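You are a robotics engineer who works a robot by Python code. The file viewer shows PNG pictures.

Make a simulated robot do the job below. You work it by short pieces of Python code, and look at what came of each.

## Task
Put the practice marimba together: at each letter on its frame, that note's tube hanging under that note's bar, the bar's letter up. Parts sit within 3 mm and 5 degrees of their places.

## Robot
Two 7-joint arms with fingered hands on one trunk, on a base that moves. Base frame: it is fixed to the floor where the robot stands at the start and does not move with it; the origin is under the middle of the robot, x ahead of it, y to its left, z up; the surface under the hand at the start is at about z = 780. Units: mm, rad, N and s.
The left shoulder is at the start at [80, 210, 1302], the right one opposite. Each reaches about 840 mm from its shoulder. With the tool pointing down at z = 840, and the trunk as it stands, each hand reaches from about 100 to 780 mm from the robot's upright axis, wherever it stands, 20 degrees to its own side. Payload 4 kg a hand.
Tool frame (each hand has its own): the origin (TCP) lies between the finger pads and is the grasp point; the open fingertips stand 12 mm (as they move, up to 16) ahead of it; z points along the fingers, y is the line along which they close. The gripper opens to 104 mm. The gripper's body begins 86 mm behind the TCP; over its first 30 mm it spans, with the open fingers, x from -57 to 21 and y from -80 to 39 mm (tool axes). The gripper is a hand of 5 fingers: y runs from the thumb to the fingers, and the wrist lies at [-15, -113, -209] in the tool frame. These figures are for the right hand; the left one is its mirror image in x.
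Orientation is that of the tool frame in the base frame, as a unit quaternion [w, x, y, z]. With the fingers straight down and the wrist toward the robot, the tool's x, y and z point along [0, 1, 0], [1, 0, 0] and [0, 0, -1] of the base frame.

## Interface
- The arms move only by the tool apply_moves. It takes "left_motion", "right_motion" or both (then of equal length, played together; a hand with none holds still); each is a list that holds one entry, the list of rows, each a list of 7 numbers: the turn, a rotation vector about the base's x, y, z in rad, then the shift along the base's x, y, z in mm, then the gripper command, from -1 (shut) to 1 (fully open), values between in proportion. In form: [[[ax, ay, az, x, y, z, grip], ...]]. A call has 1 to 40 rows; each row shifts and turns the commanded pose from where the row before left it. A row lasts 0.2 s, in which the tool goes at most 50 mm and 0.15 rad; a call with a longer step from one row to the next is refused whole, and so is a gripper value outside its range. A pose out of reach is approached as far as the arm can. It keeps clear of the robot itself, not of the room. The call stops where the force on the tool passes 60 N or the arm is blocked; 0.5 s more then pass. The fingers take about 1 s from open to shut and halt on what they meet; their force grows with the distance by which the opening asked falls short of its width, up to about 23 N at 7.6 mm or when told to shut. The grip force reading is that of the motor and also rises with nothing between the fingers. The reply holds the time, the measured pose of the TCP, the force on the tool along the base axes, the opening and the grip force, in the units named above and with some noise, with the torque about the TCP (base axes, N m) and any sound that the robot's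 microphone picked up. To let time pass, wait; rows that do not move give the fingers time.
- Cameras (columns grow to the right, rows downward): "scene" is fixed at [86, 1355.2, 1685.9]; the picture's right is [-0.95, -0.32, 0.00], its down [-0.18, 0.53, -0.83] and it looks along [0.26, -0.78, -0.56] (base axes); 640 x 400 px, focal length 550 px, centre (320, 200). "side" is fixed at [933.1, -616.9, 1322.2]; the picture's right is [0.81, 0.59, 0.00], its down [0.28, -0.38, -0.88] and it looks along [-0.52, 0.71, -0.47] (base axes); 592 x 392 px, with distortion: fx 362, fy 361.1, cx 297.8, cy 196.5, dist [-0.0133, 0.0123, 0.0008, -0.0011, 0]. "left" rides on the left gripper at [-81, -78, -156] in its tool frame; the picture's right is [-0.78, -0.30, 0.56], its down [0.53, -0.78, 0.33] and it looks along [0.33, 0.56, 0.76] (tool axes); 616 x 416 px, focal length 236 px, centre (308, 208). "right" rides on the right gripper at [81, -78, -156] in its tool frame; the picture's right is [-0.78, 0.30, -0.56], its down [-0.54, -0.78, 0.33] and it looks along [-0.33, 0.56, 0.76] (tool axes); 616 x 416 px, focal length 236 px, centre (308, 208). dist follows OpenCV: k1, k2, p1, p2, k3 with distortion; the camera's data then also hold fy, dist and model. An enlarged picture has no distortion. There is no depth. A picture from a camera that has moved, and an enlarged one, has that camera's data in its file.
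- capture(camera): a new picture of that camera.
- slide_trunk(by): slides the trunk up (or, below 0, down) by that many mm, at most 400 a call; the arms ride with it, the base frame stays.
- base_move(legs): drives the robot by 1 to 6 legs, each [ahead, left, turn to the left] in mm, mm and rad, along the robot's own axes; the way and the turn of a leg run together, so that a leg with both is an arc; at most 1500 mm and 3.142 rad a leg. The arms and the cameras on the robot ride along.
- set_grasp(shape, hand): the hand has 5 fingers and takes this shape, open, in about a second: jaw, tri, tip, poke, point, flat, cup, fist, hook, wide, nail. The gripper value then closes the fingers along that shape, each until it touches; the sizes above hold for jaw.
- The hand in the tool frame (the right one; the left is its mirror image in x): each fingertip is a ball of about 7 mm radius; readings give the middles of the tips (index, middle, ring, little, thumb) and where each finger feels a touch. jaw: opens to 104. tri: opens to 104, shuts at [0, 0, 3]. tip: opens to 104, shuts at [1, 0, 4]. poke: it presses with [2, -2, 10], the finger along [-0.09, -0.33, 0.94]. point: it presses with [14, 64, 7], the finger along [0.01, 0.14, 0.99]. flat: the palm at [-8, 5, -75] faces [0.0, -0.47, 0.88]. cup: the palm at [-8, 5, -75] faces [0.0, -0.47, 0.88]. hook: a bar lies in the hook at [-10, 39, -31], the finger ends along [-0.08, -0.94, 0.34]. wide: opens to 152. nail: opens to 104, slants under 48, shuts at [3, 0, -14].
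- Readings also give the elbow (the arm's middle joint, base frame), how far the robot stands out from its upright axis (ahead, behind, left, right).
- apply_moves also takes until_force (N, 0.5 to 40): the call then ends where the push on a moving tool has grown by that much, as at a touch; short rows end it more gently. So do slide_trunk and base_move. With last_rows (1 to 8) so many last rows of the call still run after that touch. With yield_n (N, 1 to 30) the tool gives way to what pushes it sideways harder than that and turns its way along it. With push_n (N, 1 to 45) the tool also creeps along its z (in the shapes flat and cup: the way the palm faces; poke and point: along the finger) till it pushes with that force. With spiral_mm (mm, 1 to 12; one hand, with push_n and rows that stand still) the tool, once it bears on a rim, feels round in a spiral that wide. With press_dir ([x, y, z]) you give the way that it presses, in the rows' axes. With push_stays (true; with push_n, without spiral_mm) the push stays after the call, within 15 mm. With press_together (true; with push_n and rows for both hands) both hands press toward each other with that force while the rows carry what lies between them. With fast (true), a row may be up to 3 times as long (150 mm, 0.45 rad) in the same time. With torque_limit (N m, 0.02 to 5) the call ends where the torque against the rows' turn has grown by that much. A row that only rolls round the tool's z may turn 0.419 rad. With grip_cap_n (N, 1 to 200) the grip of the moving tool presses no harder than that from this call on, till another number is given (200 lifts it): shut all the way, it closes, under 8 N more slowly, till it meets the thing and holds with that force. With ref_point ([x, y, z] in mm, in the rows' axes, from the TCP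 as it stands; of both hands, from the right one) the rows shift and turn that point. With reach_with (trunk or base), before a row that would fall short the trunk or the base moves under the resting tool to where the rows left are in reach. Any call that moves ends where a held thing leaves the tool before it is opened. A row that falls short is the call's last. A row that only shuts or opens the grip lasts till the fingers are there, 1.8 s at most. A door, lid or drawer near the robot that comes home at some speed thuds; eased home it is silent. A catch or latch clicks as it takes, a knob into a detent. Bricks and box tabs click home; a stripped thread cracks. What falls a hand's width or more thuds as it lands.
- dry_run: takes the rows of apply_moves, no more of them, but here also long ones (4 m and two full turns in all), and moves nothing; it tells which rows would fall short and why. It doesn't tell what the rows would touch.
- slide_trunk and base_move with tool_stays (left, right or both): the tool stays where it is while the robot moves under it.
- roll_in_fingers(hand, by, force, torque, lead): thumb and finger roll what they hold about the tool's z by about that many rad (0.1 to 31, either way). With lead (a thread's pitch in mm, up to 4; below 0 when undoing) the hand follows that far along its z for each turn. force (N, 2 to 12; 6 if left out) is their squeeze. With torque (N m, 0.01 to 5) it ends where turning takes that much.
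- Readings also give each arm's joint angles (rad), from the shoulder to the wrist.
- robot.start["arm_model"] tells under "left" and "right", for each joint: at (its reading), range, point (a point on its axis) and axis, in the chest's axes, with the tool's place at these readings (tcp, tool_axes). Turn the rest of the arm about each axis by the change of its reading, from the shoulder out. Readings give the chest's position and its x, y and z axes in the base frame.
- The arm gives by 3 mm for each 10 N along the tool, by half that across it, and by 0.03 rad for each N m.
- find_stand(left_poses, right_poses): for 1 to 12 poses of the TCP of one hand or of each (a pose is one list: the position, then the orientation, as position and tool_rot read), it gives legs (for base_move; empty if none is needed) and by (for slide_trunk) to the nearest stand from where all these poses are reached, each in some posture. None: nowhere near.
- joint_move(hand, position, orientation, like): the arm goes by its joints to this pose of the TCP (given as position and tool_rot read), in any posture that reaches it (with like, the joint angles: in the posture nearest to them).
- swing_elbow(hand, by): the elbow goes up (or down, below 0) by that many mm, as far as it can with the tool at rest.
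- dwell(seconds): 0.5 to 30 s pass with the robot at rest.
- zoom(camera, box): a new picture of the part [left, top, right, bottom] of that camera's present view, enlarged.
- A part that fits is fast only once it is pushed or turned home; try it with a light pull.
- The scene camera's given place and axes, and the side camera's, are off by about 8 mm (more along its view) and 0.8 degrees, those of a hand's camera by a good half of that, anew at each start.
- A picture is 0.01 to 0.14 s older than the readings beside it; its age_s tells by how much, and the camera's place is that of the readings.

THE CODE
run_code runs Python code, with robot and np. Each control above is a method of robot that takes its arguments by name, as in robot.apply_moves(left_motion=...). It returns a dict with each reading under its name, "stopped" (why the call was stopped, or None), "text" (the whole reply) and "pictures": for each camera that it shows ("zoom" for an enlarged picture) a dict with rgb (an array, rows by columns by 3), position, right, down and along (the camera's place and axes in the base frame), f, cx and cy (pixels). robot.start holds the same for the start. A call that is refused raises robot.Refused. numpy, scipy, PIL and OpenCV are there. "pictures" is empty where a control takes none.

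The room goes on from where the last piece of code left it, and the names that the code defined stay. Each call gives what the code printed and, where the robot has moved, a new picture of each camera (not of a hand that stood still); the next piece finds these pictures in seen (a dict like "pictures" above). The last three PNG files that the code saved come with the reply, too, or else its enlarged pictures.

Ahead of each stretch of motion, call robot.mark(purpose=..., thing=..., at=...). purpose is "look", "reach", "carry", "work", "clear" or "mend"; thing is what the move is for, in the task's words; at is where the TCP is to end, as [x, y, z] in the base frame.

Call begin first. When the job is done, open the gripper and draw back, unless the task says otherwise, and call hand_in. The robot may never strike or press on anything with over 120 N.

Request:
begin()

```text
The code runs in /workdir/runs/start0.
time_s: 0.0
left_position: [468.3, 284.4, 1111.2]
left_tool_rot: [-0.001, 0.707, 0.707, -0.001]
left_force: [0.2, -0.1, 0.6]
left_torque: [0.02, 0.05, 0.0]
left_finger_gap: 103.7
left_grasp_force: 0.0
left_shape: jaw
left_fingertips: [[-5.8, 57.8, 3.3], [10.8, 59.8, 4.0], [27.5, 59.7, -0.5], [43.5, 56.9, -19.1], [0.5, -59.0, 1.8]]
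left_joint angles: [0.377, 0.632, -0.068, 2.019, 0.248, -2.009, -0.129]
left_elbow: [229.4, 271.5, 1046.5]
right_position: [581.3, -125.0, 1118.8]
right_tool_rot: [-0.001, 0.707, 0.707, 0.0]
right_force: [0.2, 0.7, -0.4]
right_torque: [-0.02, -0.01, 0.0]
right_finger_gap: 103.6
right_grasp_force: 0.0
right_shape: jaw
right_fingertips: [[6.0, 57.8, 2.9], [-11.0, 59.1, 4.1], [-27.3, 59.4, -0.4], [-43.3, 57.0, -20.0], [0.5, -58.7, 2.1]]
right_joint angles: [0.087, 0.885, -0.374, 1.592, 0.14, -1.794, 0.328]
right_elbow: [298.4, -236.6, 1097.4]
trunk travel left (down, up): [-677.0, 163.0]
robot x, y, heading: [-1.0, -0.4, 0.0]
stands out: [657.0, 270.0, 348.0, 294.0]
chest position: [3.5, -0.5, 1302.0]
chest axes: [[1.0, 0.0, -0.0028], [0.0, 1.0, -0.0004], [0.0028, 0.0004, 1.0]]
at 0 s; pictures: scene, right, left, side
```

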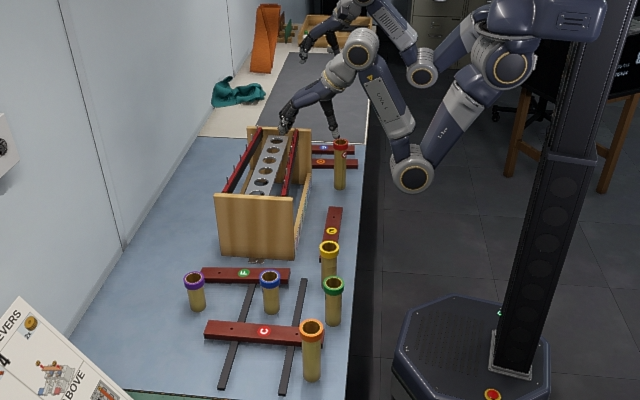

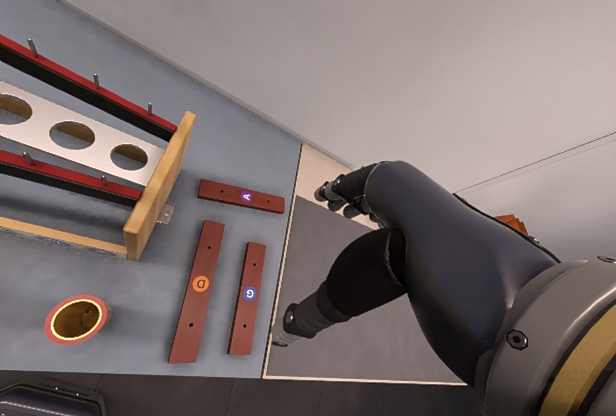

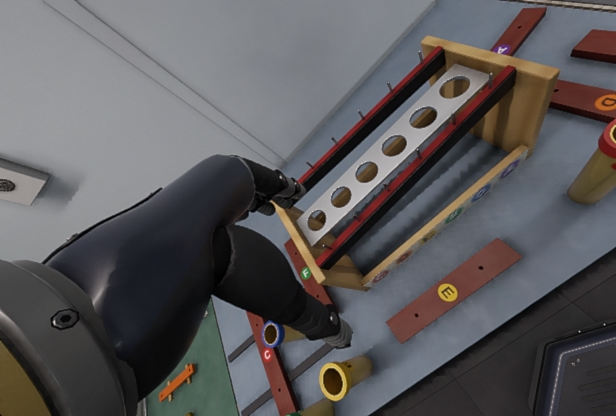

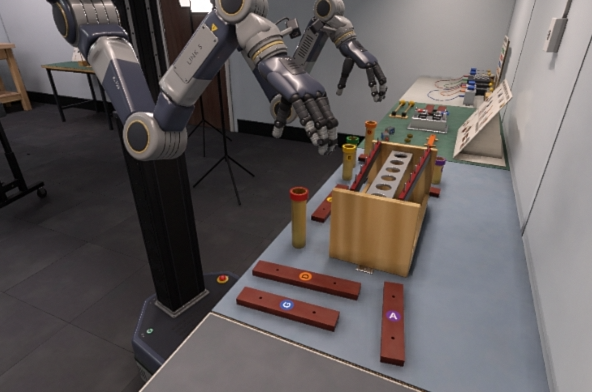

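```python
import numpy as np, json
from PIL import Image
print(robot.start.keys())
print(robot.start['text'])
for k,v in robot.start['pictures'].items():
    print(k,{a:b for a,b in v.items() if a!='rgb'})
print(json.dumps(robot.start['arm_model'],default=lambda o: np.asarray(o).tolist()))
def save(p,name):
    Image.fromarray(np.asarray(p['rgb']).astype(np.uint8)).save(name)
z=robot.zoom(camera='scene',box=[170,110,400,400])
print(z['text'])
print({a:b for a,b in z['pictures']['zoom'].items() if a!='rgb'}, z['pictures']['zoom']['rgb'].shape)
```

```text
dict_keys(['stopped', 'text', 'time_s', 'left_position', 'left_tool_rot', 'left_force', 'left_torque', 'left_finger_gap', 'left_grasp_force', 'left_shape', 'left_fingertips', 'left_joint angles', 'left_elbow', 'right_position', 'right_tool_rot', 'right_force', 'right_torque', 'right_finger_gap', 'right_grasp_force', 'right_shape', 'right_fingertips', 'right_joint angles', 'right_elbow', 'trunk travel left (down, up)', 'robot x, y, heading', 'stands out', 'chest position', 'chest axes', 'pictures', 'arm_model'])
time_s: 0.0
left_position: [468.3, 284.4, 1111.2]
left_tool_rot: [-0.001, 0.707, 0.707, -0.001]
left_force: [0.2, -0.1, 0.6]
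left_torque: [0.02, 0.05, 0.0]
left_finger_gap: 103.7
left_grasp_force: 0.0
left_shape: jaw
left_fingertips: [[-5.8, 57.8, 3.3], [10.8, 59.8, 4.0], [27.5, 59.7, -0.5], [43.5, 56.9, -19.1], [0.5, -59.0, 1.8]]
left_joint angles: [0.377, 0.632, -0.068, 2.019, 0.248, -2.009, -0.129]
left_elbow: [229.4, 271.5, 1046.5]
right_position: [581.3, -125.0, 1118.8]
right_tool_rot: [-0.001, 0.707, 0.707, 0.0]
right_force: [0.2, 0.7, -0.4]
right_torque: [-0.02, -0.01, 0.0]
right_finger_gap: 103.6
right_grasp_force: 0.0
right_shape: jaw
right_fingertips: [[6.0, 57.8, 2.9], [-11.0, 59.1, 4.1], [-27.3, 59.4, -0.4], [-43.3, 57.0, -20.0], [0.5, -58.7, 2.1]]
right_joint angles: [0.087, 0.885, -0.374, 1.592, 0.14, -1.794, 0.328]
right_elbow: [298.4, -236.6, 1097.4]
trunk travel left (down, up): [-677.0, 163.0]
robot x, y, heading: [-1.0, -0.4, 0.0]
stands out: [657.0, 270.0, 348.0, 294.0]
chest position: [3.5, -0.5, 1302.0]
chest axes: [[1.0, 0.0, -0.0028], [0.0, 1.0, -0.0004], [0.0028, 0.0004, 1.0]]
scene {'position': array([  86. , 1355.2, 1685.9]), 'right': array([-0.9482, -0.3177,  0.    ]), 'down': array([-0.1788,  0.5337, -0.8266]), 'along': array([ 0.2626, -0.7837, -0.5628]), 'f': 549.5, 'cx': 320.0, 'cy': 200.0, 'age_s': 0.123}
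right {'position': array([ 503. ,  -44.7, 1274.3]), 'right': array([ 0.2963, -0.7762,  0.5565]), 'down': array([-0.7774, -0.5345, -0.3316]), 'along': array([ 0.5548, -0.3343, -0.7618]), 'f': 235.8, 'cx': 308.0, 'cy': 208.0, 'age_s': 0.106}
left {'position': array([ 388.8,  205. , 1265.2]), 'right': array([-0.2966, -0.7761, -0.5566]), 'down': array([-0.7772,  0.5348, -0.3316]), 'along': array([ 0.555 ,  0.3341, -0.7618]), 'f': 235.8, 'cx': 308.0, 'cy': 208.0, 'age_s': 0.108}
side {'position': array([ 933.1, -616.9, 1322.2]), 'right': array([0.8061, 0.5918, 0.    ]), 'down': array([ 0.2765, -0.3767, -0.8841]), 'along': array([-0.5232,  0.7127, -0.4673]), 'f': 362.0, 'cx': 297.8, 'cy': 196.5, 'fy': 361.1, 'dist': array([-0.0133,  0.0123,  0.0008, -0.0011,  0.    ]), 'model': 'radial', 'age_s': 0.103}
{"left": {"at": [0.37717, 0.63111, -0.06754, 2.019, 0.24871, -2.00975, -0.12933], "range": [[-1.8675, 1.8675], [-1.15192, 2.16421], [-2.56563, 2.56563], [0.03491, 2.56563], [-2.86234, 2.86234], [-2.00713, 2.00713], [-3.00197, 3.00197]], "point": [[76.2, 209.5, 70.4], [76.4, 209.5, 0.4], [125.9, 229.1, -72.1], [226.2, 270.1, -253.2], [253.4, 275.3, -159.1], [346.7, 299.1, 20.8], [389.1, 299.1, -35.0]], "axis": [[-0.0028, -0.0004, 1.0], [0.3683, -0.9297, 0.0007], [-0.5508, -0.2176, 0.8058], [0.3169, -0.9476, -0.0393], [-0.4572, -0.1163, -0.8817], [0.1026, -0.9917, 0.0776], [-0.6053, -0.0003, 0.796]], "slides": [false, false, false, false, false, false, false], "tcp": [461.1, 284.1, -188.0], "tool_axes": [[0.0, 1.0, 0.0004], [1.0, 0.0, 0.0044], [0.0044, 0.0004, -1.0]]}, "right": {"at": [0.08692, 0.88471, -0.3735, 1.59226, 0.13963, -1.79437, 0.32742], "range": [[-1.8675, 1.8675], [-1.15192, 2.16421], [-2.56563, 2.56563], [0.03491, 2.56563], [-2.86234, 2.86234], [-2.00713, 2.00713],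 [-3.00197, 3.00197]], "point": [[76.2, -210.5, 70.2], [76.4, -210.5, 0.2], [145.9, -216.5, -56.6], [295.8, -236.8, -203.6], [337.8, -205.6, -120.7], [460.3, -141.7, 29.4], [502.6, -141.6, -26.3]], "axis": [[0.0028, 0.0004, -1.0], [-0.0869, -0.9962, -0.0006], [0.7726, -0.067, -0.6314], [0.1485, -0.9478, 0.2823], [0.6006, 0.3133, 0.7356], [0.2565, -0.9469, 0.1939], [0.6054, 0.001, -0.796]], "slides": [false, false, false, false, false, false, false], "tcp": [574.7, -126.4, -179.3], "tool_axes": [[-0.0005, 1.0, 0.0009], [1.0, 0.0005, 0.0044], [0.0044, 0.0009, -1.0]]}}
1.38 times; it has an f, cx and cy of its own
{'position': array([  86. , 1355.2, 1685.9]), 'right': array([-0.9482, -0.3177,  0.    ]), 'down': array([-0.1788,  0.5337, -0.8266]), 'along': array([ 0.2626, -0.7837, -0.5628]), 'f': 757.9, 'cx': 368.3, 'cy': 124.1, 'age_s': 0.123} (400, 640, 3)
at 0 s; pictures: 002_zoom.png
```

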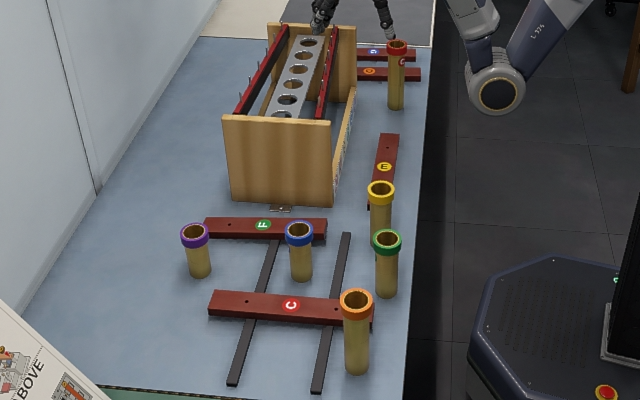

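```python
Z={}
def zm(cam,box,name=None):
    z=robot.zoom(camera=cam,box=box)
    p=z['pictures']['zoom']
    if name: Z[name]=p
    return p
zm('scene',[170,260,370,400],'s1')
zm('scene',[200,115,370,275],'s2')
zm('side',[220,240,440,380],'d1')
```

```text
at 0 s; pictures: 003_zoom.png, 004_zoom.png, 005_zoom.png
```

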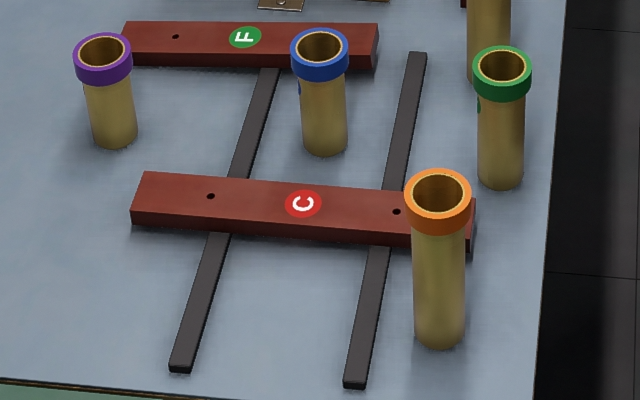

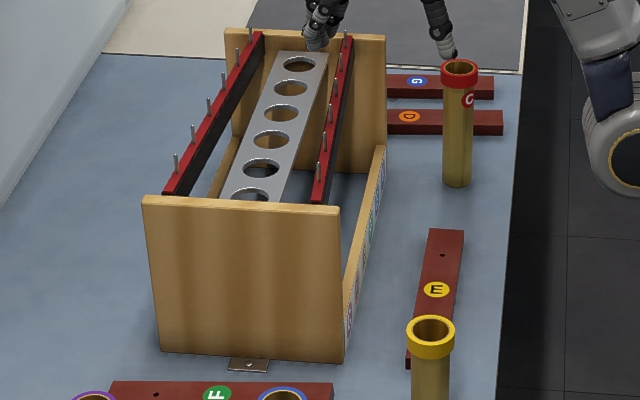

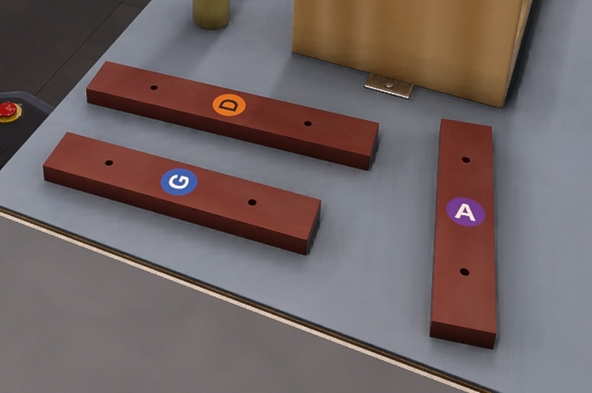

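```python
zm('left',[270,20,570,300],'l1')
zm('left',[340,120,560,300],'l2')
zm('right',[0,20,300,380],'r1')
```

```text
at 0 s; pictures: 006_zoom.png, 007_zoom.png, 008_zoom.png
```

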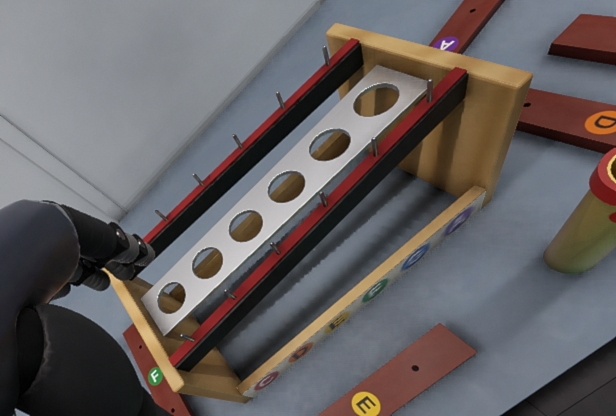

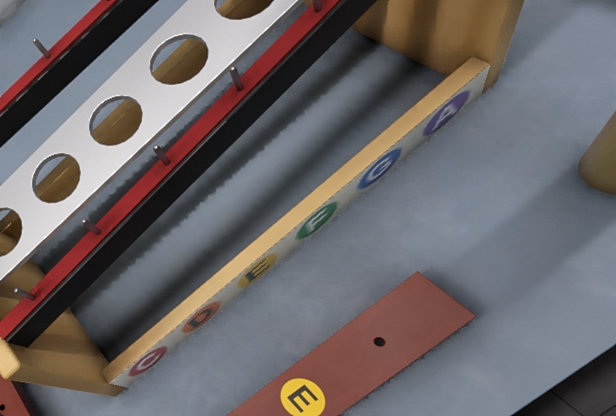

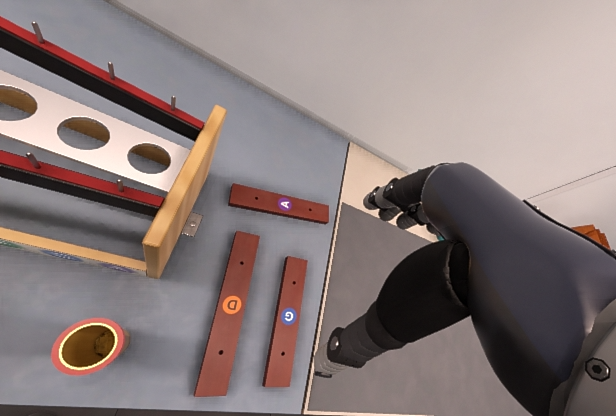

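```python
import time, cv2, pickle
SZ={'scene':(640,400),'side':(592,392),'left':(616,416),'right':(616,416)}
F0={'scene':(549.5,320,200),'side':(362,297.8,196.5),'left':(235.8,308,208),'right':(235.8,308,208)}
def mosaic(cam,box,s=4):
    W,H=SZ[cam]; f0,cx0,cy0=F0[cam]
    tw,th=W/s,H/s
    l,t,r,b=box
    nx=max(1,int(np.ceil((r-l-tw)/(tw*0.92)))+1); ny=max(1,int(np.ceil((b-t-th)/(th*0.92)))+1)
    f=f0*s; cx=(cx0-l)*s; cy=(cy0-t)*s
    OW,OH=int((r-l)*s),int((b-t)*s)
    acc=np.zeros((OH,OW,3),np.float32); wt=np.zeros((OH,OW),np.float32)
    for x in np.linspace(l,max(l,r-tw),nx):
        for y in np.linspace(t,max(t,b-th),ny):
            x0=min(max(x,0),W-tw); y0=min(max(y,0),H-th)
            p=robot.zoom(camera=cam,box=[float(x0),float(y0),float(x0+tw),float(y0+th)])['pictures']['zoom']
            k=f/p['f']
            # continuous coords, pixel centres at +0.5
            M=np.array([[k,0,cx-k*p['cx']+0.5*k-0.5],[0,k,cy-k*p['cy']+0.5*k-0.5]])
            im=np.asarray(p['rgb']).astype(np.float32)
            w=np.ones(im.shape[:2],np.float32)
            wx=np.minimum(np.arange(im.shape[1])+1,np.arange(im.shape[1])[::-1]+1).clip(0,20)
            wy=np.minimum(np.arange(im.shape[0])+1,np.arange(im.shape[0])[::-1]+1).clip(0,20)
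            w=(wy[:,None]*wx[None,:]).astype(np.float32)
            acc+=cv2.warpAffine(im*w[...,None],M,(OW,OH),flags=cv2.INTER_LINEAR)
            wt+=cv2.warpAffine(w,M,(OW,OH),flags=cv2.INTER_LINEAR)
    img=(acc/np.maximum(wt,1e-6)[...,None]).clip(0,255).astype(np.uint8)
    return dict(rgb=img,position=np.array(p['position']),right=np.array(p['right']),down=np.array(p['down']),along=np.array(p['along']),f=f,cx=cx,cy=cy,cam=cam)
t0=time.time()
M={}
M['scene']=mosaic('scene',[170,105,380,400],5)
print(time.time()-t0, M['scene']['rgb'].shape)
save(M['scene'],'m_scene.png')
```

```text
7.448915243148804 (1475, 1050, 3)
at 0 s; pictures: m_scene.png
```

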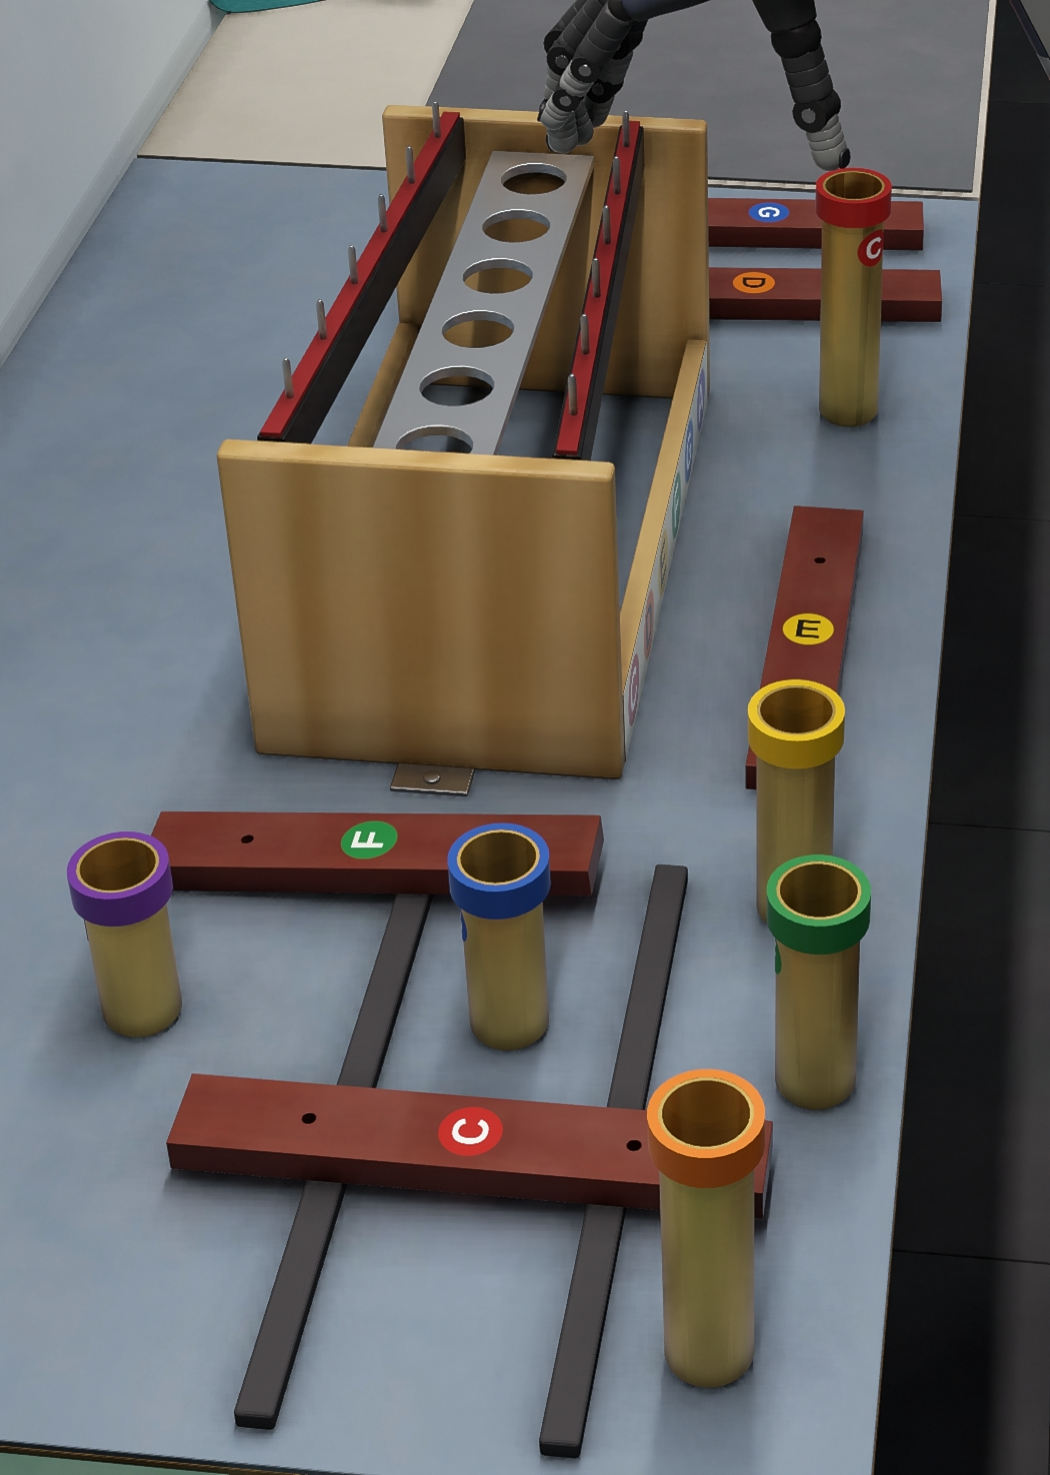

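```python
M['side']=mosaic('side',[225,110,455,375],5)
M['left']=mosaic('left',[220,0,616,416],3)
M['right']=mosaic('right',[0,20,400,380],3)
for k in ['side','left','right']: save(M[k],'m_%s.png'%k); print(k,M[k]['rgb'].shape)
```

```text
side (1325, 1150, 3)
left (1248, 1188, 3)
right (1080, 1200, 3)
at 0 s; pictures: m_side.png, m_left.png, m_right.png
```

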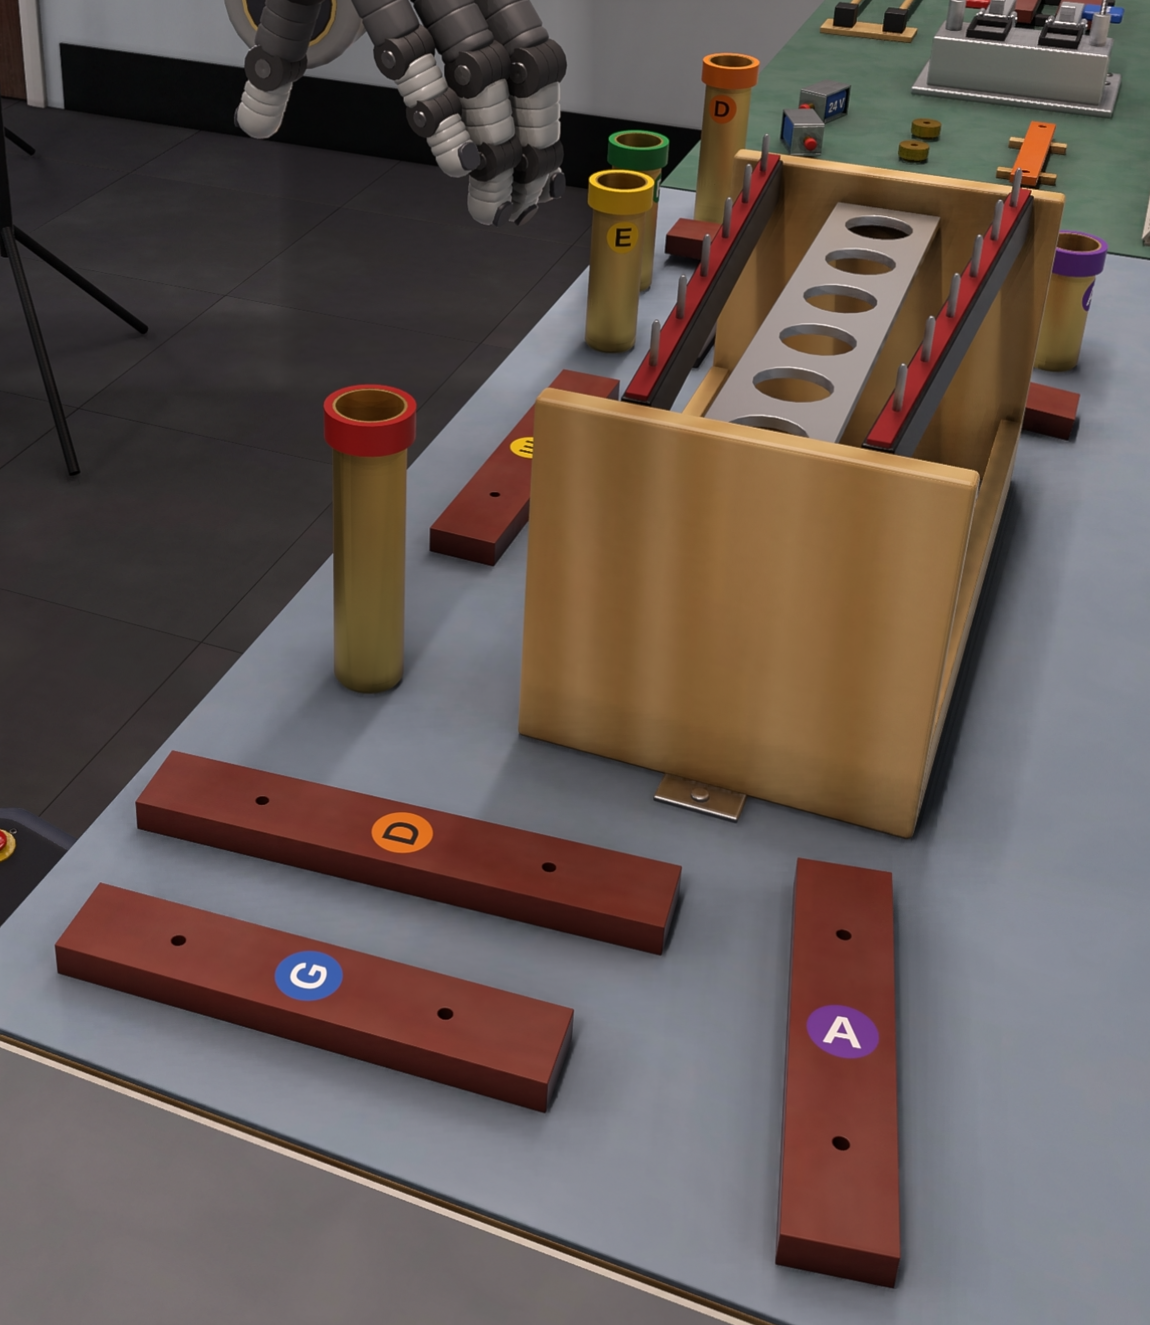

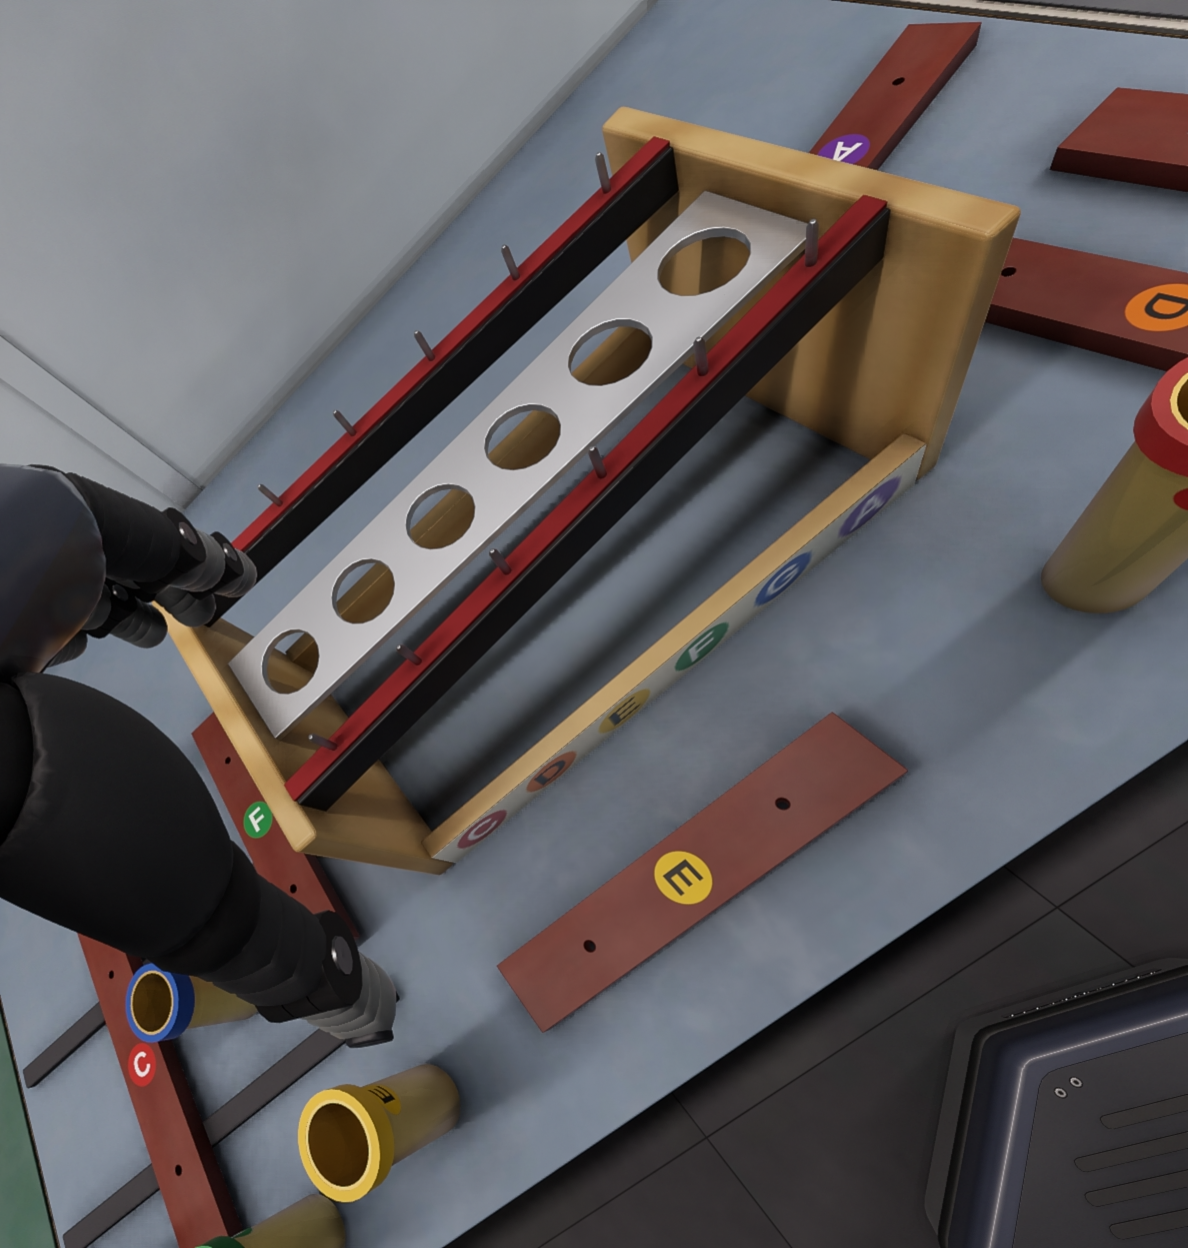

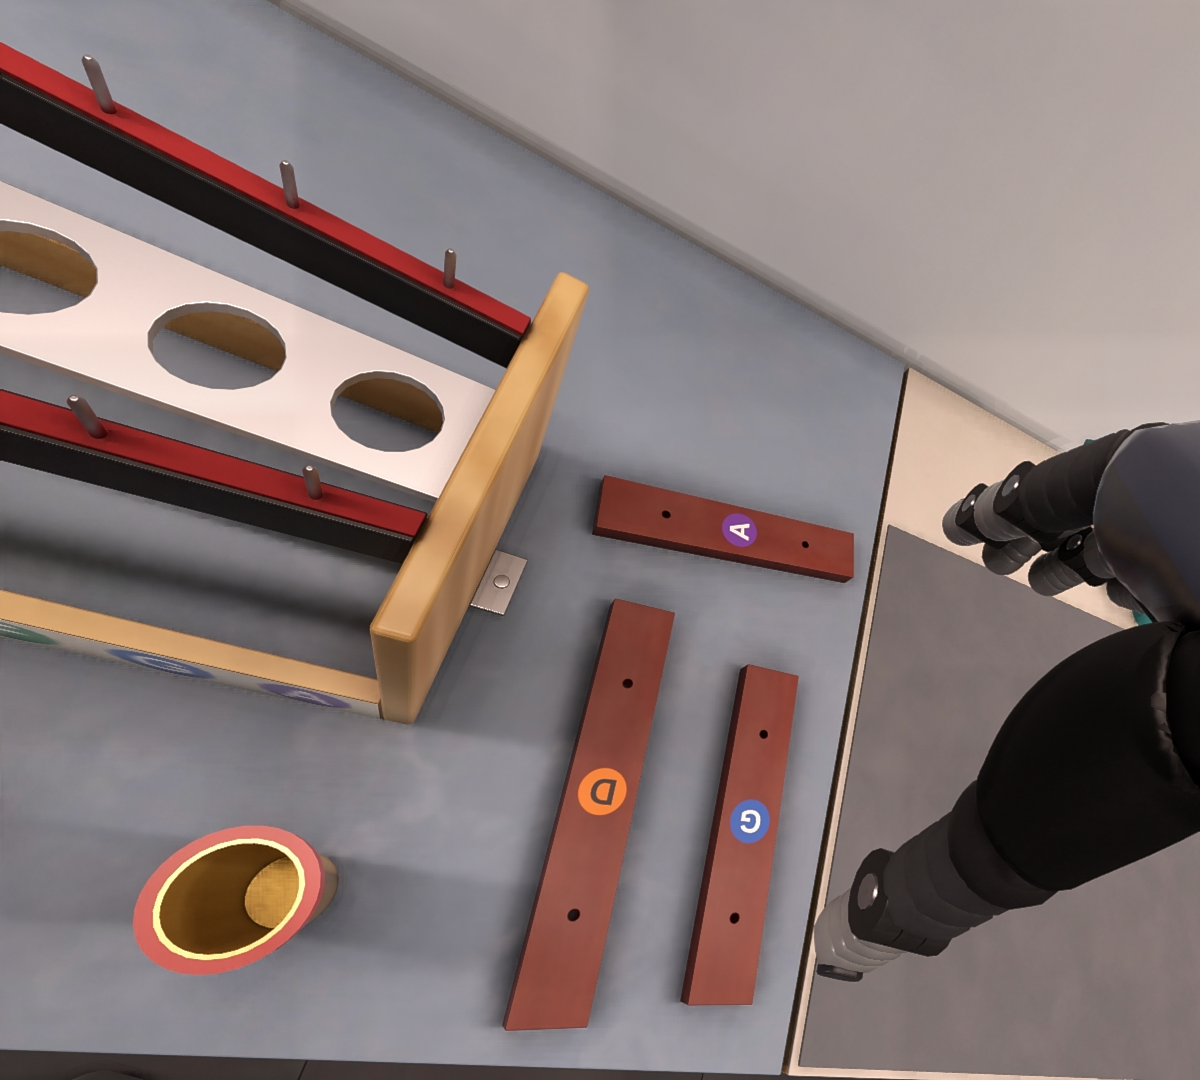

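```python
from scipy.optimize import least_squares
from scipy.spatial.transform import Rotation as Rot
def camR(p):
    R=np.array([p['right'],p['down'],p['along']],float).T
    u,s,vt=np.linalg.svd(R); return u@vt
def proj(p,X):
    X=np.atleast_2d(X); c=(X-p['position'])@camR(p)
    return np.c_[p['f']*c[:,0]/c[:,2]+p['cx'],p['f']*c[:,1]/c[:,2]+p['cy']]
def ray(p,uv):
    d=camR(p)@np.array([(uv[0]-p['cx'])/p['f'],(uv[1]-p['cy'])/p['f'],1.]); return d/np.linalg.norm(d)
def onz(p,uv,z):
    d=ray(p,uv); return p['position']+d*(z-p['position'][2])/d[2]
def tri(obs):
    A=np.zeros((3,3));b=np.zeros(3)
    for p,uv in obs:
        d=ray(p,uv);P=np.eye(3)-np.outer(d,d);A+=P;b+=P@p['position']
    return np.linalg.solve(A,b)
N='CDEFGA'
O={'scene':{},'side':{},'left':{},'right':{}}
def addp(cam,pre,d):
    for n,(t,b) in d.items():
        O[cam][pre+n+'t']=t; O[cam][pre+n+'b']=b
addp('scene','pf',dict(C=((286,360),(289,396)),D=((320,300),(323,336)),E=((351,246),(353,281)),F=((381,195),(383,230)),G=((409,147),(411,181)),A=((436,103),(437,136))))
addp('scene','pn',dict(C=((572,375),(573,413)),D=((584,315),(585,351)),E=((595,259),(596,295)),F=((606,206),(607,241)),G=((616,157),(617,192)),A=((626,111),(626,145))))
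addp('side','pn',dict(A=((656,321),(655,363)),G=((682,276),(681,316)),F=((706,235),(705,274)),E=((728,198),(726,236)),D=((747,165),(746,201)),C=((765,135),(764,168))))
addp('side','pf',dict(A=((902,364),(898,409)),G=((931,317),(927,359)),F=((956,274),(952,314)),E=((978,235),(975,274)),D=((999,201),(995,238)),C=((1018,170),(1015,204))))
addp('left','pf',dict(A=((600,155),(606,189)),G=((505,247),(515,277)),F=((419,333),(431,357)),E=((337,412),(351,432)),D=((261,486),(277,501))))
addp('left','pn',dict(A=((812,222),(810,261)),G=((699,340),(703,372)),F=((594,448),(601,474)),E=((494,551),(505,571)),D=((400,646),(415,661)),C=((312,737),(331,745))))
addp('right','pf',dict(F=((88,58),(109,108)),G=((286,163),(292,204)),A=((450,251),(450,284))))
addp('right','pn',dict(G=((74,400),(98,433)),A=((310,469),(315,494))))
O['scene'].update(hA=(533,179),hG=(516,226),hF=(497,276),hE=(478,329),hD=(457,386),E1=(820,560),Em=(808,629),Ff=(247,839),Fm=(369,839),Cf=(309,1118),Cm=(470,1131),Cn=(634,1145),Gm=(768,212),Dm=(753,283),
  tC=(854,185),tE=(797,711),tF=(819,890),tD=(706,1113),tG=(499,857),tA=(119,866))
O['side'].update(hG=(793,385),hF=(818,339),hE=(840,298),hD=(860,261),hC=(879,227),E1=(495,494),Dn=(262,800),Dm=(402,832),Df=(549,867),Gn=(178,940),Gm=(308,975),Gf=(445,1014),A0=(843,935),Am=(843,1031),A1=(841,1143),
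  tC=(370,405),tE=(621,181),tF=(638,140),tD=(730,63),tA=(1076,243),scr=(700,794))
O['left'].update(hA=(704,261),hG=(610,352),hF=(522,437),hE=(440,516),hD=(363,591),hC=(290,661),E1=(783,803),Em=(683,877),E0=(589,946),Ff=(228,760),Fm=(257,819),Fn=(293,888),Cf=(111,974),Cm=(142,1064),Cn=(178,1170),A1=(898,81),Df=(1008,271),
  tE=(339,1144),tG=(152,1002))
O['right'].update(hA=(387,411),hG=(217,345),A0=(666,514),Am=(739,529),A1=(805,544),Df=(627,683),Dm=(602,791),Dn=(573,915),Gf=(763,734),Gm=(749,821),Gn=(734,918),tC=(229,899),scr=(502,581))
def pert(p,d):
    q=dict(p); R=Rot.from_rotvec(d[3:]).as_matrix()@camR(p)
    q['position']=p['position']+d[:3]; q['right'],q['down'],q['along']=R.T; return q
cams=list(O)
names=sorted({n for c in O for n in O[c] if sum(n in O[k] for k in O)>=2})
X0=np.array([tri([(M[c],O[c][n]) for c in cams if n in O[c]]) for n in names])
sig={'scene':(6,0.01),'side':(6,0.01),'left':(3,0.006),'right':(3,0.006)}
def res(v):
    r=[];X=v[24:].reshape(-1,3)
    for i,c in enumerate(cams):
        d=v[6*i:6*i+6];q=pert(M[c],d)
        idx=[j for j,n in enumerate(names) if n in O[c]]
        r.append(((proj(q,X[idx])-np.array([O[c][names[j]] for j in idx])-0.5)/1.2).ravel())
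        r.append(d[:3]/sig[c][0]);r.append(d[3:]/sig[c][1])
    return np.concatenate(r)
s=least_squares(res,np.r_[np.zeros(24),X0.ravel()],loss='soft_l1',x_scale='jac')
np.set_printoptions(precision=2,suppress=True,linewidth=160)
print(np.sqrt(np.mean(s.fun**2)))
for i,c in enumerate(cams): print(c,s.x[6*i:6*i+3],np.degrees(s.x[6*i+3:6*i+6]))
P=dict(zip(names,s.x[24:].reshape(-1,3)))
for n in names: print(n,P[n])
MC={c:pert(M[c],s.x[6*i:6*i+6]) for i,c in enumerate(cams)}
```

```text
0.39814471912040184
scene [-1.84 -3.    1.3 ] [-0.26 -0.07  0.1 ]
side [ 0.4  -3.31  4.23] [0.09 0.07 0.41]
left [ 2.18  1.29 -1.61] [-0.03  0.17 -0.04]
right [-1.62  0.21  0.23] [ 0.1  -0.02 -0.14]
A0 [755.63 -51.69 797.13]
A1 [ 798.17 -151.2   797.22]
Am [ 777.06 -101.13  797.58]
Cf [521.91 639.06 807.36]
Cm [453.87 624.11 807.58]
Cn [385.44 609.32 807.71]
Df [637.33 -89.02 797.54]
Dm [ 573.63 -108.82  797.91]
Dn [ 509.98 -128.9   798.04]
E1 [441.56 169.04 797.46]
Em [428.48 231.3  797.27]
Ff [632.95 481.67 800.83]
Fm [573.99 468.84 806.81]
Gf [ 649.05 -185.44  797.42]
Gm [ 593.96 -201.54  798.19]
Gn [ 539.07 -217.97  798.15]
hA [648.21  64.26 947.64]
hC [588.66 337.67 946.92]
hD [600.51 282.84 946.84]
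hE [612.65 228.05 947.02]
hF [624.81 173.49 946.92]
hG [636.53 118.98 947.07]
pfAb [702.55  75.57 971.43]
pfAt [701.35  75.74 992.61]
pfCb [657.38 353.2  971.58]
pfCt [656.76 352.21 991.56]
pfDb [666.57 296.99 971.86]
pfDt [665.63 296.55 992.27]
pfEb [675.72 242.29 971.93]
pfEt [674.45 241.34 992.49]
pfFb [684.56 186.44 971.5 ]
pfFt [683.68 186.04 992.43]
pfGb [693.28 131.35 971.46]
pfGt [692.84 130.81 992.55]
pnAb [596.14  52.53 972.02]
pnAt [595.99  52.24 992.81]
pnCb [520.85 323.54 972.06]
pnCt [520.29 322.29 992.52]
pnDb [535.84 269.3  972.04]
pnDt [535.54 267.98 992.64]
pnEb [550.86 215.15 971.61]
pnEt [550.47 214.04 992.67]
pnFb [566.03 160.58 971.83]
pnFt [565.57 159.7  992.82]
pnGb [580.96 106.39 971.63]
pnGt [580.69 106.19 992.67]
scr [660.92   7.01 786.17]
tA [635.89 583.12 869.55]
tC [477.52  -3.77 937.79]
tD [327.74 679.08 917.87]
tE [373.77 424.52 903.06]
tF [331.04 527.06 896.07]
tG [473.13 537.76 882.85]
at 0 s; pictures: none, as the robot has not moved
```

```python
def T2(**k): return tri([(MC[c],np.array(uv)+0.5) for c,uv in k.items()])
# bar corners (top) from side view on plane z=797.6
for nm,pts in dict(D=[(172,751),(682,867),(664,924),(136,803)],G=[(100,883),(574,1010),(547,1083),(55,945)],A=[(797,858),(892,873),(900,1257),(778,1234)]).items():
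    Q=np.array([onz(MC['side'],p,797.6) for p in pts]); print(nm,Q[:,:2].round(1).tolist(),np.linalg.norm(Q-np.roll(Q,-1,0),axis=1),Q.mean(0))
Q=np.array([onz(MC['left'],p,797.4) for p in [(833,712),(907,770),(544,1031),(497,966)]]);print('E',Q[:,:2].round(1).tolist(),np.linalg.norm(Q-np.roll(Q,-1,0),axis=1),Q.mean(0))
# thickness
def height(c,top,bot,z):
    X=onz(MC[c],top,z); zs=np.linspace(z-200,z,2001); e=[np.linalg.norm(proj(MC[c],[X[0],X[1],k])[0]-bot) for k in zs]; return X,zs[np.argmin(e)],min(e)
print(height('side',(547,1083),(546,1112),797.6),height('side',(664,924),(662,954),797.6),height('side',(900,1257),(895,1287),797.6))
# table edge
for uv in [(977,200),(925,950),(875,1450)]: print('edge',onz(MC['scene'],uv,781))
# wall
for uv in [(0,365),(138,155)]: print('wall',onz(MC['scene'],uv,781))
# strips
for uv in [(672,868),(560,1440),(415,897),(256,1412)]: print('strip',onz(MC['scene'],uv,791))
# collar diam
for c,n,a,b in [('scene','tD',(647,1113),(765,1113)),('scene','tF',(767,892),(871,892)),('side','tC',(324,407),(416,405))]:
    print(n,np.linalg.norm(onz(MC[c],a,P[n][2])-onz(MC[c],b,P[n][2])))
for c,n,a,b in [('scene','tD',(661,1113),(751,1113)),('scene','hD',(419,386),(494,386)),('side','hG',(752,383),(834,387))]:
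    print(n,np.linalg.norm(onz(MC[c],a,P[n][2])-onz(MC[c],b,P[n][2])))
print('collar h',height('scene',(706,1157),(706,1187),P['tD'][2]),height('side',(370,426),(370,457),P['tC'][2]))
print('end boards',T2(scene=(384,107),left=(622,107),right=(588,285)),T2(scene=(707,121),left=(1018,208),right=(413,640)),T2(scene=(613,472),left=(300,850)))
print('base', [onz(robot.start['pictures']['scene'],uv,200) for uv in [(394,350),(410,313),(450,297),(500,305),(545,345)]])
```

```text
D [[452.6, -126.0], [682.9, -54.8], [693.4, -90.3], [465.0, -164.0]] [241.16  37.1  240.03  39.89] [ 573.47 -108.77  797.6 ]
G [[488.9, -211.9], [688.1, -153.7], [698.7, -191.1], [500.0, -249.6]] [207.54  38.92 207.17  39.31] [ 593.91 -201.56  797.6 ]
A [[720.2, -19.8], [757.0, -4.3], [833.2, -184.1], [796.4, -200.3]] [ 39.9  195.22  40.23 195.85] [ 776.7  -102.12  797.6 ]
E [[471.5, 122.7], [433.2, 115.0], [385.9, 339.1], [424.1, 348.2]] [ 39.04 228.99  39.25 230.36] [428.67 231.24 797.4 ]
(array([ 698.74, -191.11,  797.6 ]), np.float64(782.4000000000001), np.float64(0.8930806792454273)) (array([693.42, -90.35, 797.6 ]), np.float64(781.1), np.float64(1.0400004718338385)) (array([ 833.21, -184.07,  797.6 ]), np.float64(782.5), np.float64(1.1189490459353926))
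edge [ 473.   -294.94  781.  ]
edge [307.86 430.23 781.  ]
edge [252.06 701.83 781.  ]
wall [998.25 111.87 781.  ]
wall [1057.05 -168.88  781.  ]
strip [435.93 425.13 791.  ]
strip [365.99 743.31 791.  ]
strip [544.7 483.3 791. ]
strip [482.37 769.1  791.  ]
tD 43.96366861090368
tF 43.727613556021446
tC 43.70314395857016
tD 33.531611651253826
hD 37.97268656410066
hG 38.19339753880459
collar h (array([320.99, 699.18, 917.87]), np.float64(901.8674649833948), np.float64(0.3857267314925166)) (array([490.36, -20.94, 937.79]), np.float64(921.3923749033064), np.float64(0.057633827712424736))
end boards [751.72  39.58 964.66] [567.11  -0.84 966.36] [486.07 359.42 967.78]
base [array([248.27,  72.11, 200.  ]), array([ 229.03, -116.96,  200.  ]), array([ 100.09, -248.01,  200.  ]), array([ -83.37, -264.82,  200.  ]), array([-242.83, -115.59,  200.  ])]
at 0 s; pictures: none, as the robot has not moved
```

```python
AM=robot.start['arm_model']
def fk(h,q,chest=np.zeros(3),Rc=np.eye(3)):
    m=AM[h]; R=np.eye(3); t=np.zeros(3); pts=[];axs=[]
    for i in range(7):
        a=np.array(m['axis'][i],float);a/=np.linalg.norm(a);p=np.array(m['point'][i],float)
        pts.append(R@p+t);axs.append(R@a)
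        Ri=Rot.from_rotvec(a*(q[i]-m['at'][i])).as_matrix()
        t=R@(p-Ri@p)+t;R=R@Ri
    return Rc@(R@np.array(m['tcp'])+t)+chest,Rc@R@np.array(m['tool_axes']).T,np.array(pts)@Rc.T+chest,np.array(axs)@Rc.T
def Rz(a): return Rot.from_euler('z',a,degrees=True).as_matrix()
R0=np.array([[0,1,0],[1,0,0],[0,0,-1.]]).T
def Rdown(yaw): return Rz(yaw)@R0
def ik(h,pos,R,q0,chest,Rc,w=0.02):
    rg=np.array(AM[h]['range']);mid=rg.mean(1);hw=(rg[:,1]-rg[:,0])/2
    def f(q):
        p,Rr,_,_=fk(h,q,chest,Rc)
        return np.r_[(p-pos),Rot.from_matrix(Rr@R.T).as_rotvec()*300,w*10*((q-mid)/hw)**3,w*5*(q-q0)]
    s=least_squares(f,np.clip(q0,rg[:,0]+1e-3,rg[:,1]-1e-3),bounds=(rg[:,0],rg[:,1]))
    return s.x,np.linalg.norm(s.fun[:6])
TH=12.3; OF=np.array([618.5,201,0]); RT=Rz(TH)
def tf(x,y,z): return OF+RT@np.array([x,y,z],float)
def ft(X): return (np.asarray(X)-OF)@RT
for n in ['tC','tD','tE','tF','tG','tA','Cm','Dm','Em','Fm','Gm','Am']+['h'+k for k in N]: print(n,ft(P[n]))
tasks=[('right','tC',(-181,-170,934),20),('right','hC hi',(0,140,1130),45),('right','hC',(0,140,959),45),
('left','tD',(-182,529,914),0),('left','hD hi',(0,84,1110),-45),('left','hD',(0,84,959),-45),('left','tE',(-191,271,899),-30),('left','tF',(-211,380,892),-30),('left','tA',(98,370,865),-20),('left','hA hi',(0,-140,1080),-45),('left','hA',(0,-140,959),-45),
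('left','bC',(-71,448,803),-90),('left','bF',(14,271,803),-90),('left','pC',(0,140,1020),-90),('left','pF',(0,-28,1020),-90),('left','pF',(0,-28,983),-90),
('right','bD',(-110,-293,793),95),('right','bG',(-110,-388,793),94),('right','bA',(91,-329,793),11),('right','bE',(-179,70,793),0),('right','pD',(0,84,1020),90),('right','pD',(0,84,983),90),('right','pA',(0,-140,1020),90)]
def evalstand(bx,by,hd,dz):
    chest=tf(bx,by,1302+dz);Rc=Rz(TH+hd)
    for h,n,p,yaw in tasks:
        q,e=ik(h,tf(*p),Rdown(TH+yaw),np.array(AM[h]['at']),chest,Rc)
        pts=fk(h,q,chest,Rc)[2]
        print(h[0],n.ljust(6),'err %.1f'%e,q,'reach %.0f'%np.linalg.norm(pts[5]-pts[1]),'elbow',ft(pts[3]).round())
evalstand(-560,20,0,-60)
```

```text
tC [-181.36 -170.04  937.79]
tD [-182.24  529.05  917.87]
tE [-191.5   270.52  903.06]
tF [-211.4   379.81  896.07]
tG [-70.29 360.   882.85]
tA [ 98.39 369.64 869.55]
Cm [-70.71 448.47 807.58]
Dm [-109.84 -293.15  797.91]
Em [-179.2    70.09  797.27]
Fm [ 13.57 271.17 806.81]
Gm [-109.73 -388.07  798.19]
Am [  90.56 -328.98  797.58]
hC [ -0.04 139.89 946.92]
hD [ -0.14  83.8  946.84]
hE [  0.05  27.67 947.02]
hF [  0.31 -28.22 946.92]
hG [  0.14 -83.98 947.07]
hA [  -0.1  -139.93  947.64]
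r tC     err 0.0 [ 0.31 -0.   -0.15  2.24  0.3  -1.65 -0.4 ] reach 226 elbow [-503. -187.  942.]
r hC hi  err 0.0 [-0.24  1.29 -0.56  1.11  0.64 -1.59  0.07] reach 488 elbow [-205. -135. 1144.]
r hC     err 0.0 [-0.25  0.9  -0.53  1.14  0.45 -1.29 -0.03] reach 484 elbow [-263. -145. 1044.]
l tD     err 0.0 [ 0.97  0.45  0.08  1.62  0.52 -1.69 -0.89] reach 385 elbow [-418.  321.  963.]
l hD hi  err 0.0 [ 0.25  1.13 -0.58  1.44  0.87 -1.7  -0.12] reach 425 elbow [-230.  305. 1100.]
l hD     err 0.0 [ 0.12  0.7  -0.38  1.44  0.56 -1.5  -0.4 ] reach 424 elbow [-306.  259. 1002.]
l tE     err 0.0 [ 0.47 -0.    0.04  2.09  0.55 -1.7  -0.85] reach 267 elbow [-501.  219.  942.]
l tF     err 0.0 [ 0.85  0.16  0.04  1.89  0.66 -1.86 -1.15] reach 319 elbow [-463.  251.  943.]
l tA     err 0.0 [ 0.4   0.88 -0.04  0.75  0.48 -1.15 -0.8 ] reach 544 elbow [-282.  315. 1037.]
l hA hi  err 0.0 [-0.42  1.17 -0.35  1.04  0.39 -1.51 -0.  ] reach 501 elbow [-235.  126. 1109.]
l hA     err 0.0 [-0.43  0.93 -0.33  1.02  0.32 -1.27 -0.06] reach 505 elbow [-272.  139. 1049.]
l bC     err 0.0 [ 0.68  1.03 -0.15  0.29  0.64 -1.71 -2.24] reach 588 elbow [-294.  387. 1070.]
l bF     err 0.0 [ 0.31  0.98 -0.09  0.36  0.69 -1.55 -1.93] reach 583 elbow [-257.  304. 1060.]
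l pC     err 0.0 [ 0.33  1.09 -0.59  1.05  1.21 -1.78 -1.14] reach 499 elbow [-242.  324. 1090.]
l pF     err 0.0 [-0.11  1.11 -0.4   0.92  0.96 -1.65 -0.98] reach 519 elbow [-223.  209. 1094.]
l pF     err 0.0 [-0.12  1.04 -0.36  0.91  0.91 -1.6  -1.04] reach 521 elbow [-235.  206. 1075.]
r bD     err 0.0 [ 0.86  0.68 -0.73  0.97  1.04 -1.74 -1.89] reach 512 elbow [-377. -333. 1000.]
r bG     err 0.0 [ 0.86  0.85 -0.59  0.63  0.97 -1.77 -2.15] reach 558 elbow [-351. -360. 1032.]
r bA     err 0.0 [ 0.44  0.79 -0.21  0.68  0.52 -0.91 -0.64] reach 553 elbow [-305. -278. 1017.]
r bE     err 0.0 [-0.29  0.15 -0.7   1.58 -0.45 -1.35  1.03] reach 393 elbow [-450. -194.  943.]
r pD     err 0.0 [-0.11  1.14 -0.48  0.89  1.02 -1.59 -0.95] reach 524 elbow [-219. -169. 1102.]
r pD     err 0.0 [-0.13  1.07 -0.45  0.88  0.98 -1.55 -1.  ] reach 526 elbow [-229. -167. 1084.]
r pA     err 0.0 [ 0.44  1.13 -0.69  1.03  1.32 -1.77 -1.19] reach 503 elbow [-250. -315. 1101.]
at 0 s; pictures: none, as the robot has not moved
```

```python
robot.mark(purpose='reach',thing='tube C',at=[478,-4,934])
r=robot.set_grasp(shape='tri',hand='right')
robot.mark(purpose='reach',thing='tube D',at=[328,679,914])
r=robot.set_grasp(shape='tri',hand='left')
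print(r['text'])
h1=zm('side',[230,30,400,170])
h2=zm('scene',[260,40,400,160])
```

```text
time_s: 1.8
left_position: [468.5, 284.5, 1111.5]
left_tool_rot: [-0.001, 0.707, 0.707, -0.001]
left_force: [0.2, 0.8, 0.0]
left_torque: [-0.06, 0.01, 0.02]
left_finger_gap: 102.1
left_grasp_force: 0.0
left_shape: tri
left_fingertips: [[-7.4, 57.7, 3.4], [8.5, 59.5, 4.2], [25.5, -8.2, -49.7], [35.8, -9.4, -54.4], [0.5, -59.0, 1.8]]
left_joint angles: [0.377, 0.634, -0.068, 2.018, 0.25, -2.011, -0.129]
left_elbow: [231.5, 273.1, 1048.7]
right_position: [581.5, -124.9, 1119.2]
right_tool_rot: [-0.001, 0.707, 0.707, 0.0]
right_force: [0.1, -0.9, -0.2]
right_torque: [0.0, 0.01, -0.03]
right_finger_gap: 102.0
right_grasp_force: 0.1
right_shape: tri
right_fingertips: [[8.2, 58.3, 3.2], [-8.9, 59.3, 4.2], [-25.4, -7.4, -54.5], [-35.9, -7.7, -61.5], [0.1, -60.1, 1.6]]
right_joint angles: [0.086, 0.887, -0.374, 1.59, 0.14, -1.796, 0.328]
right_elbow: [298.4, -236.6, 1097.4]
trunk travel left (down, up): [-677.0, 163.0]
robot x, y, heading: [-1.0, -0.4, 0.0]
stands out: [657.0, 270.0, 348.0, 294.0]
chest position: [3.5, -0.5, 1302.0]
chest axes: [[1.0, 0.0, -0.0027], [0.0, 1.0, -0.0004], [0.0027, 0.0004, 1.0]]
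at 2 s; pictures: scene, side, 052_zoom.png, 053_zoom.png
```

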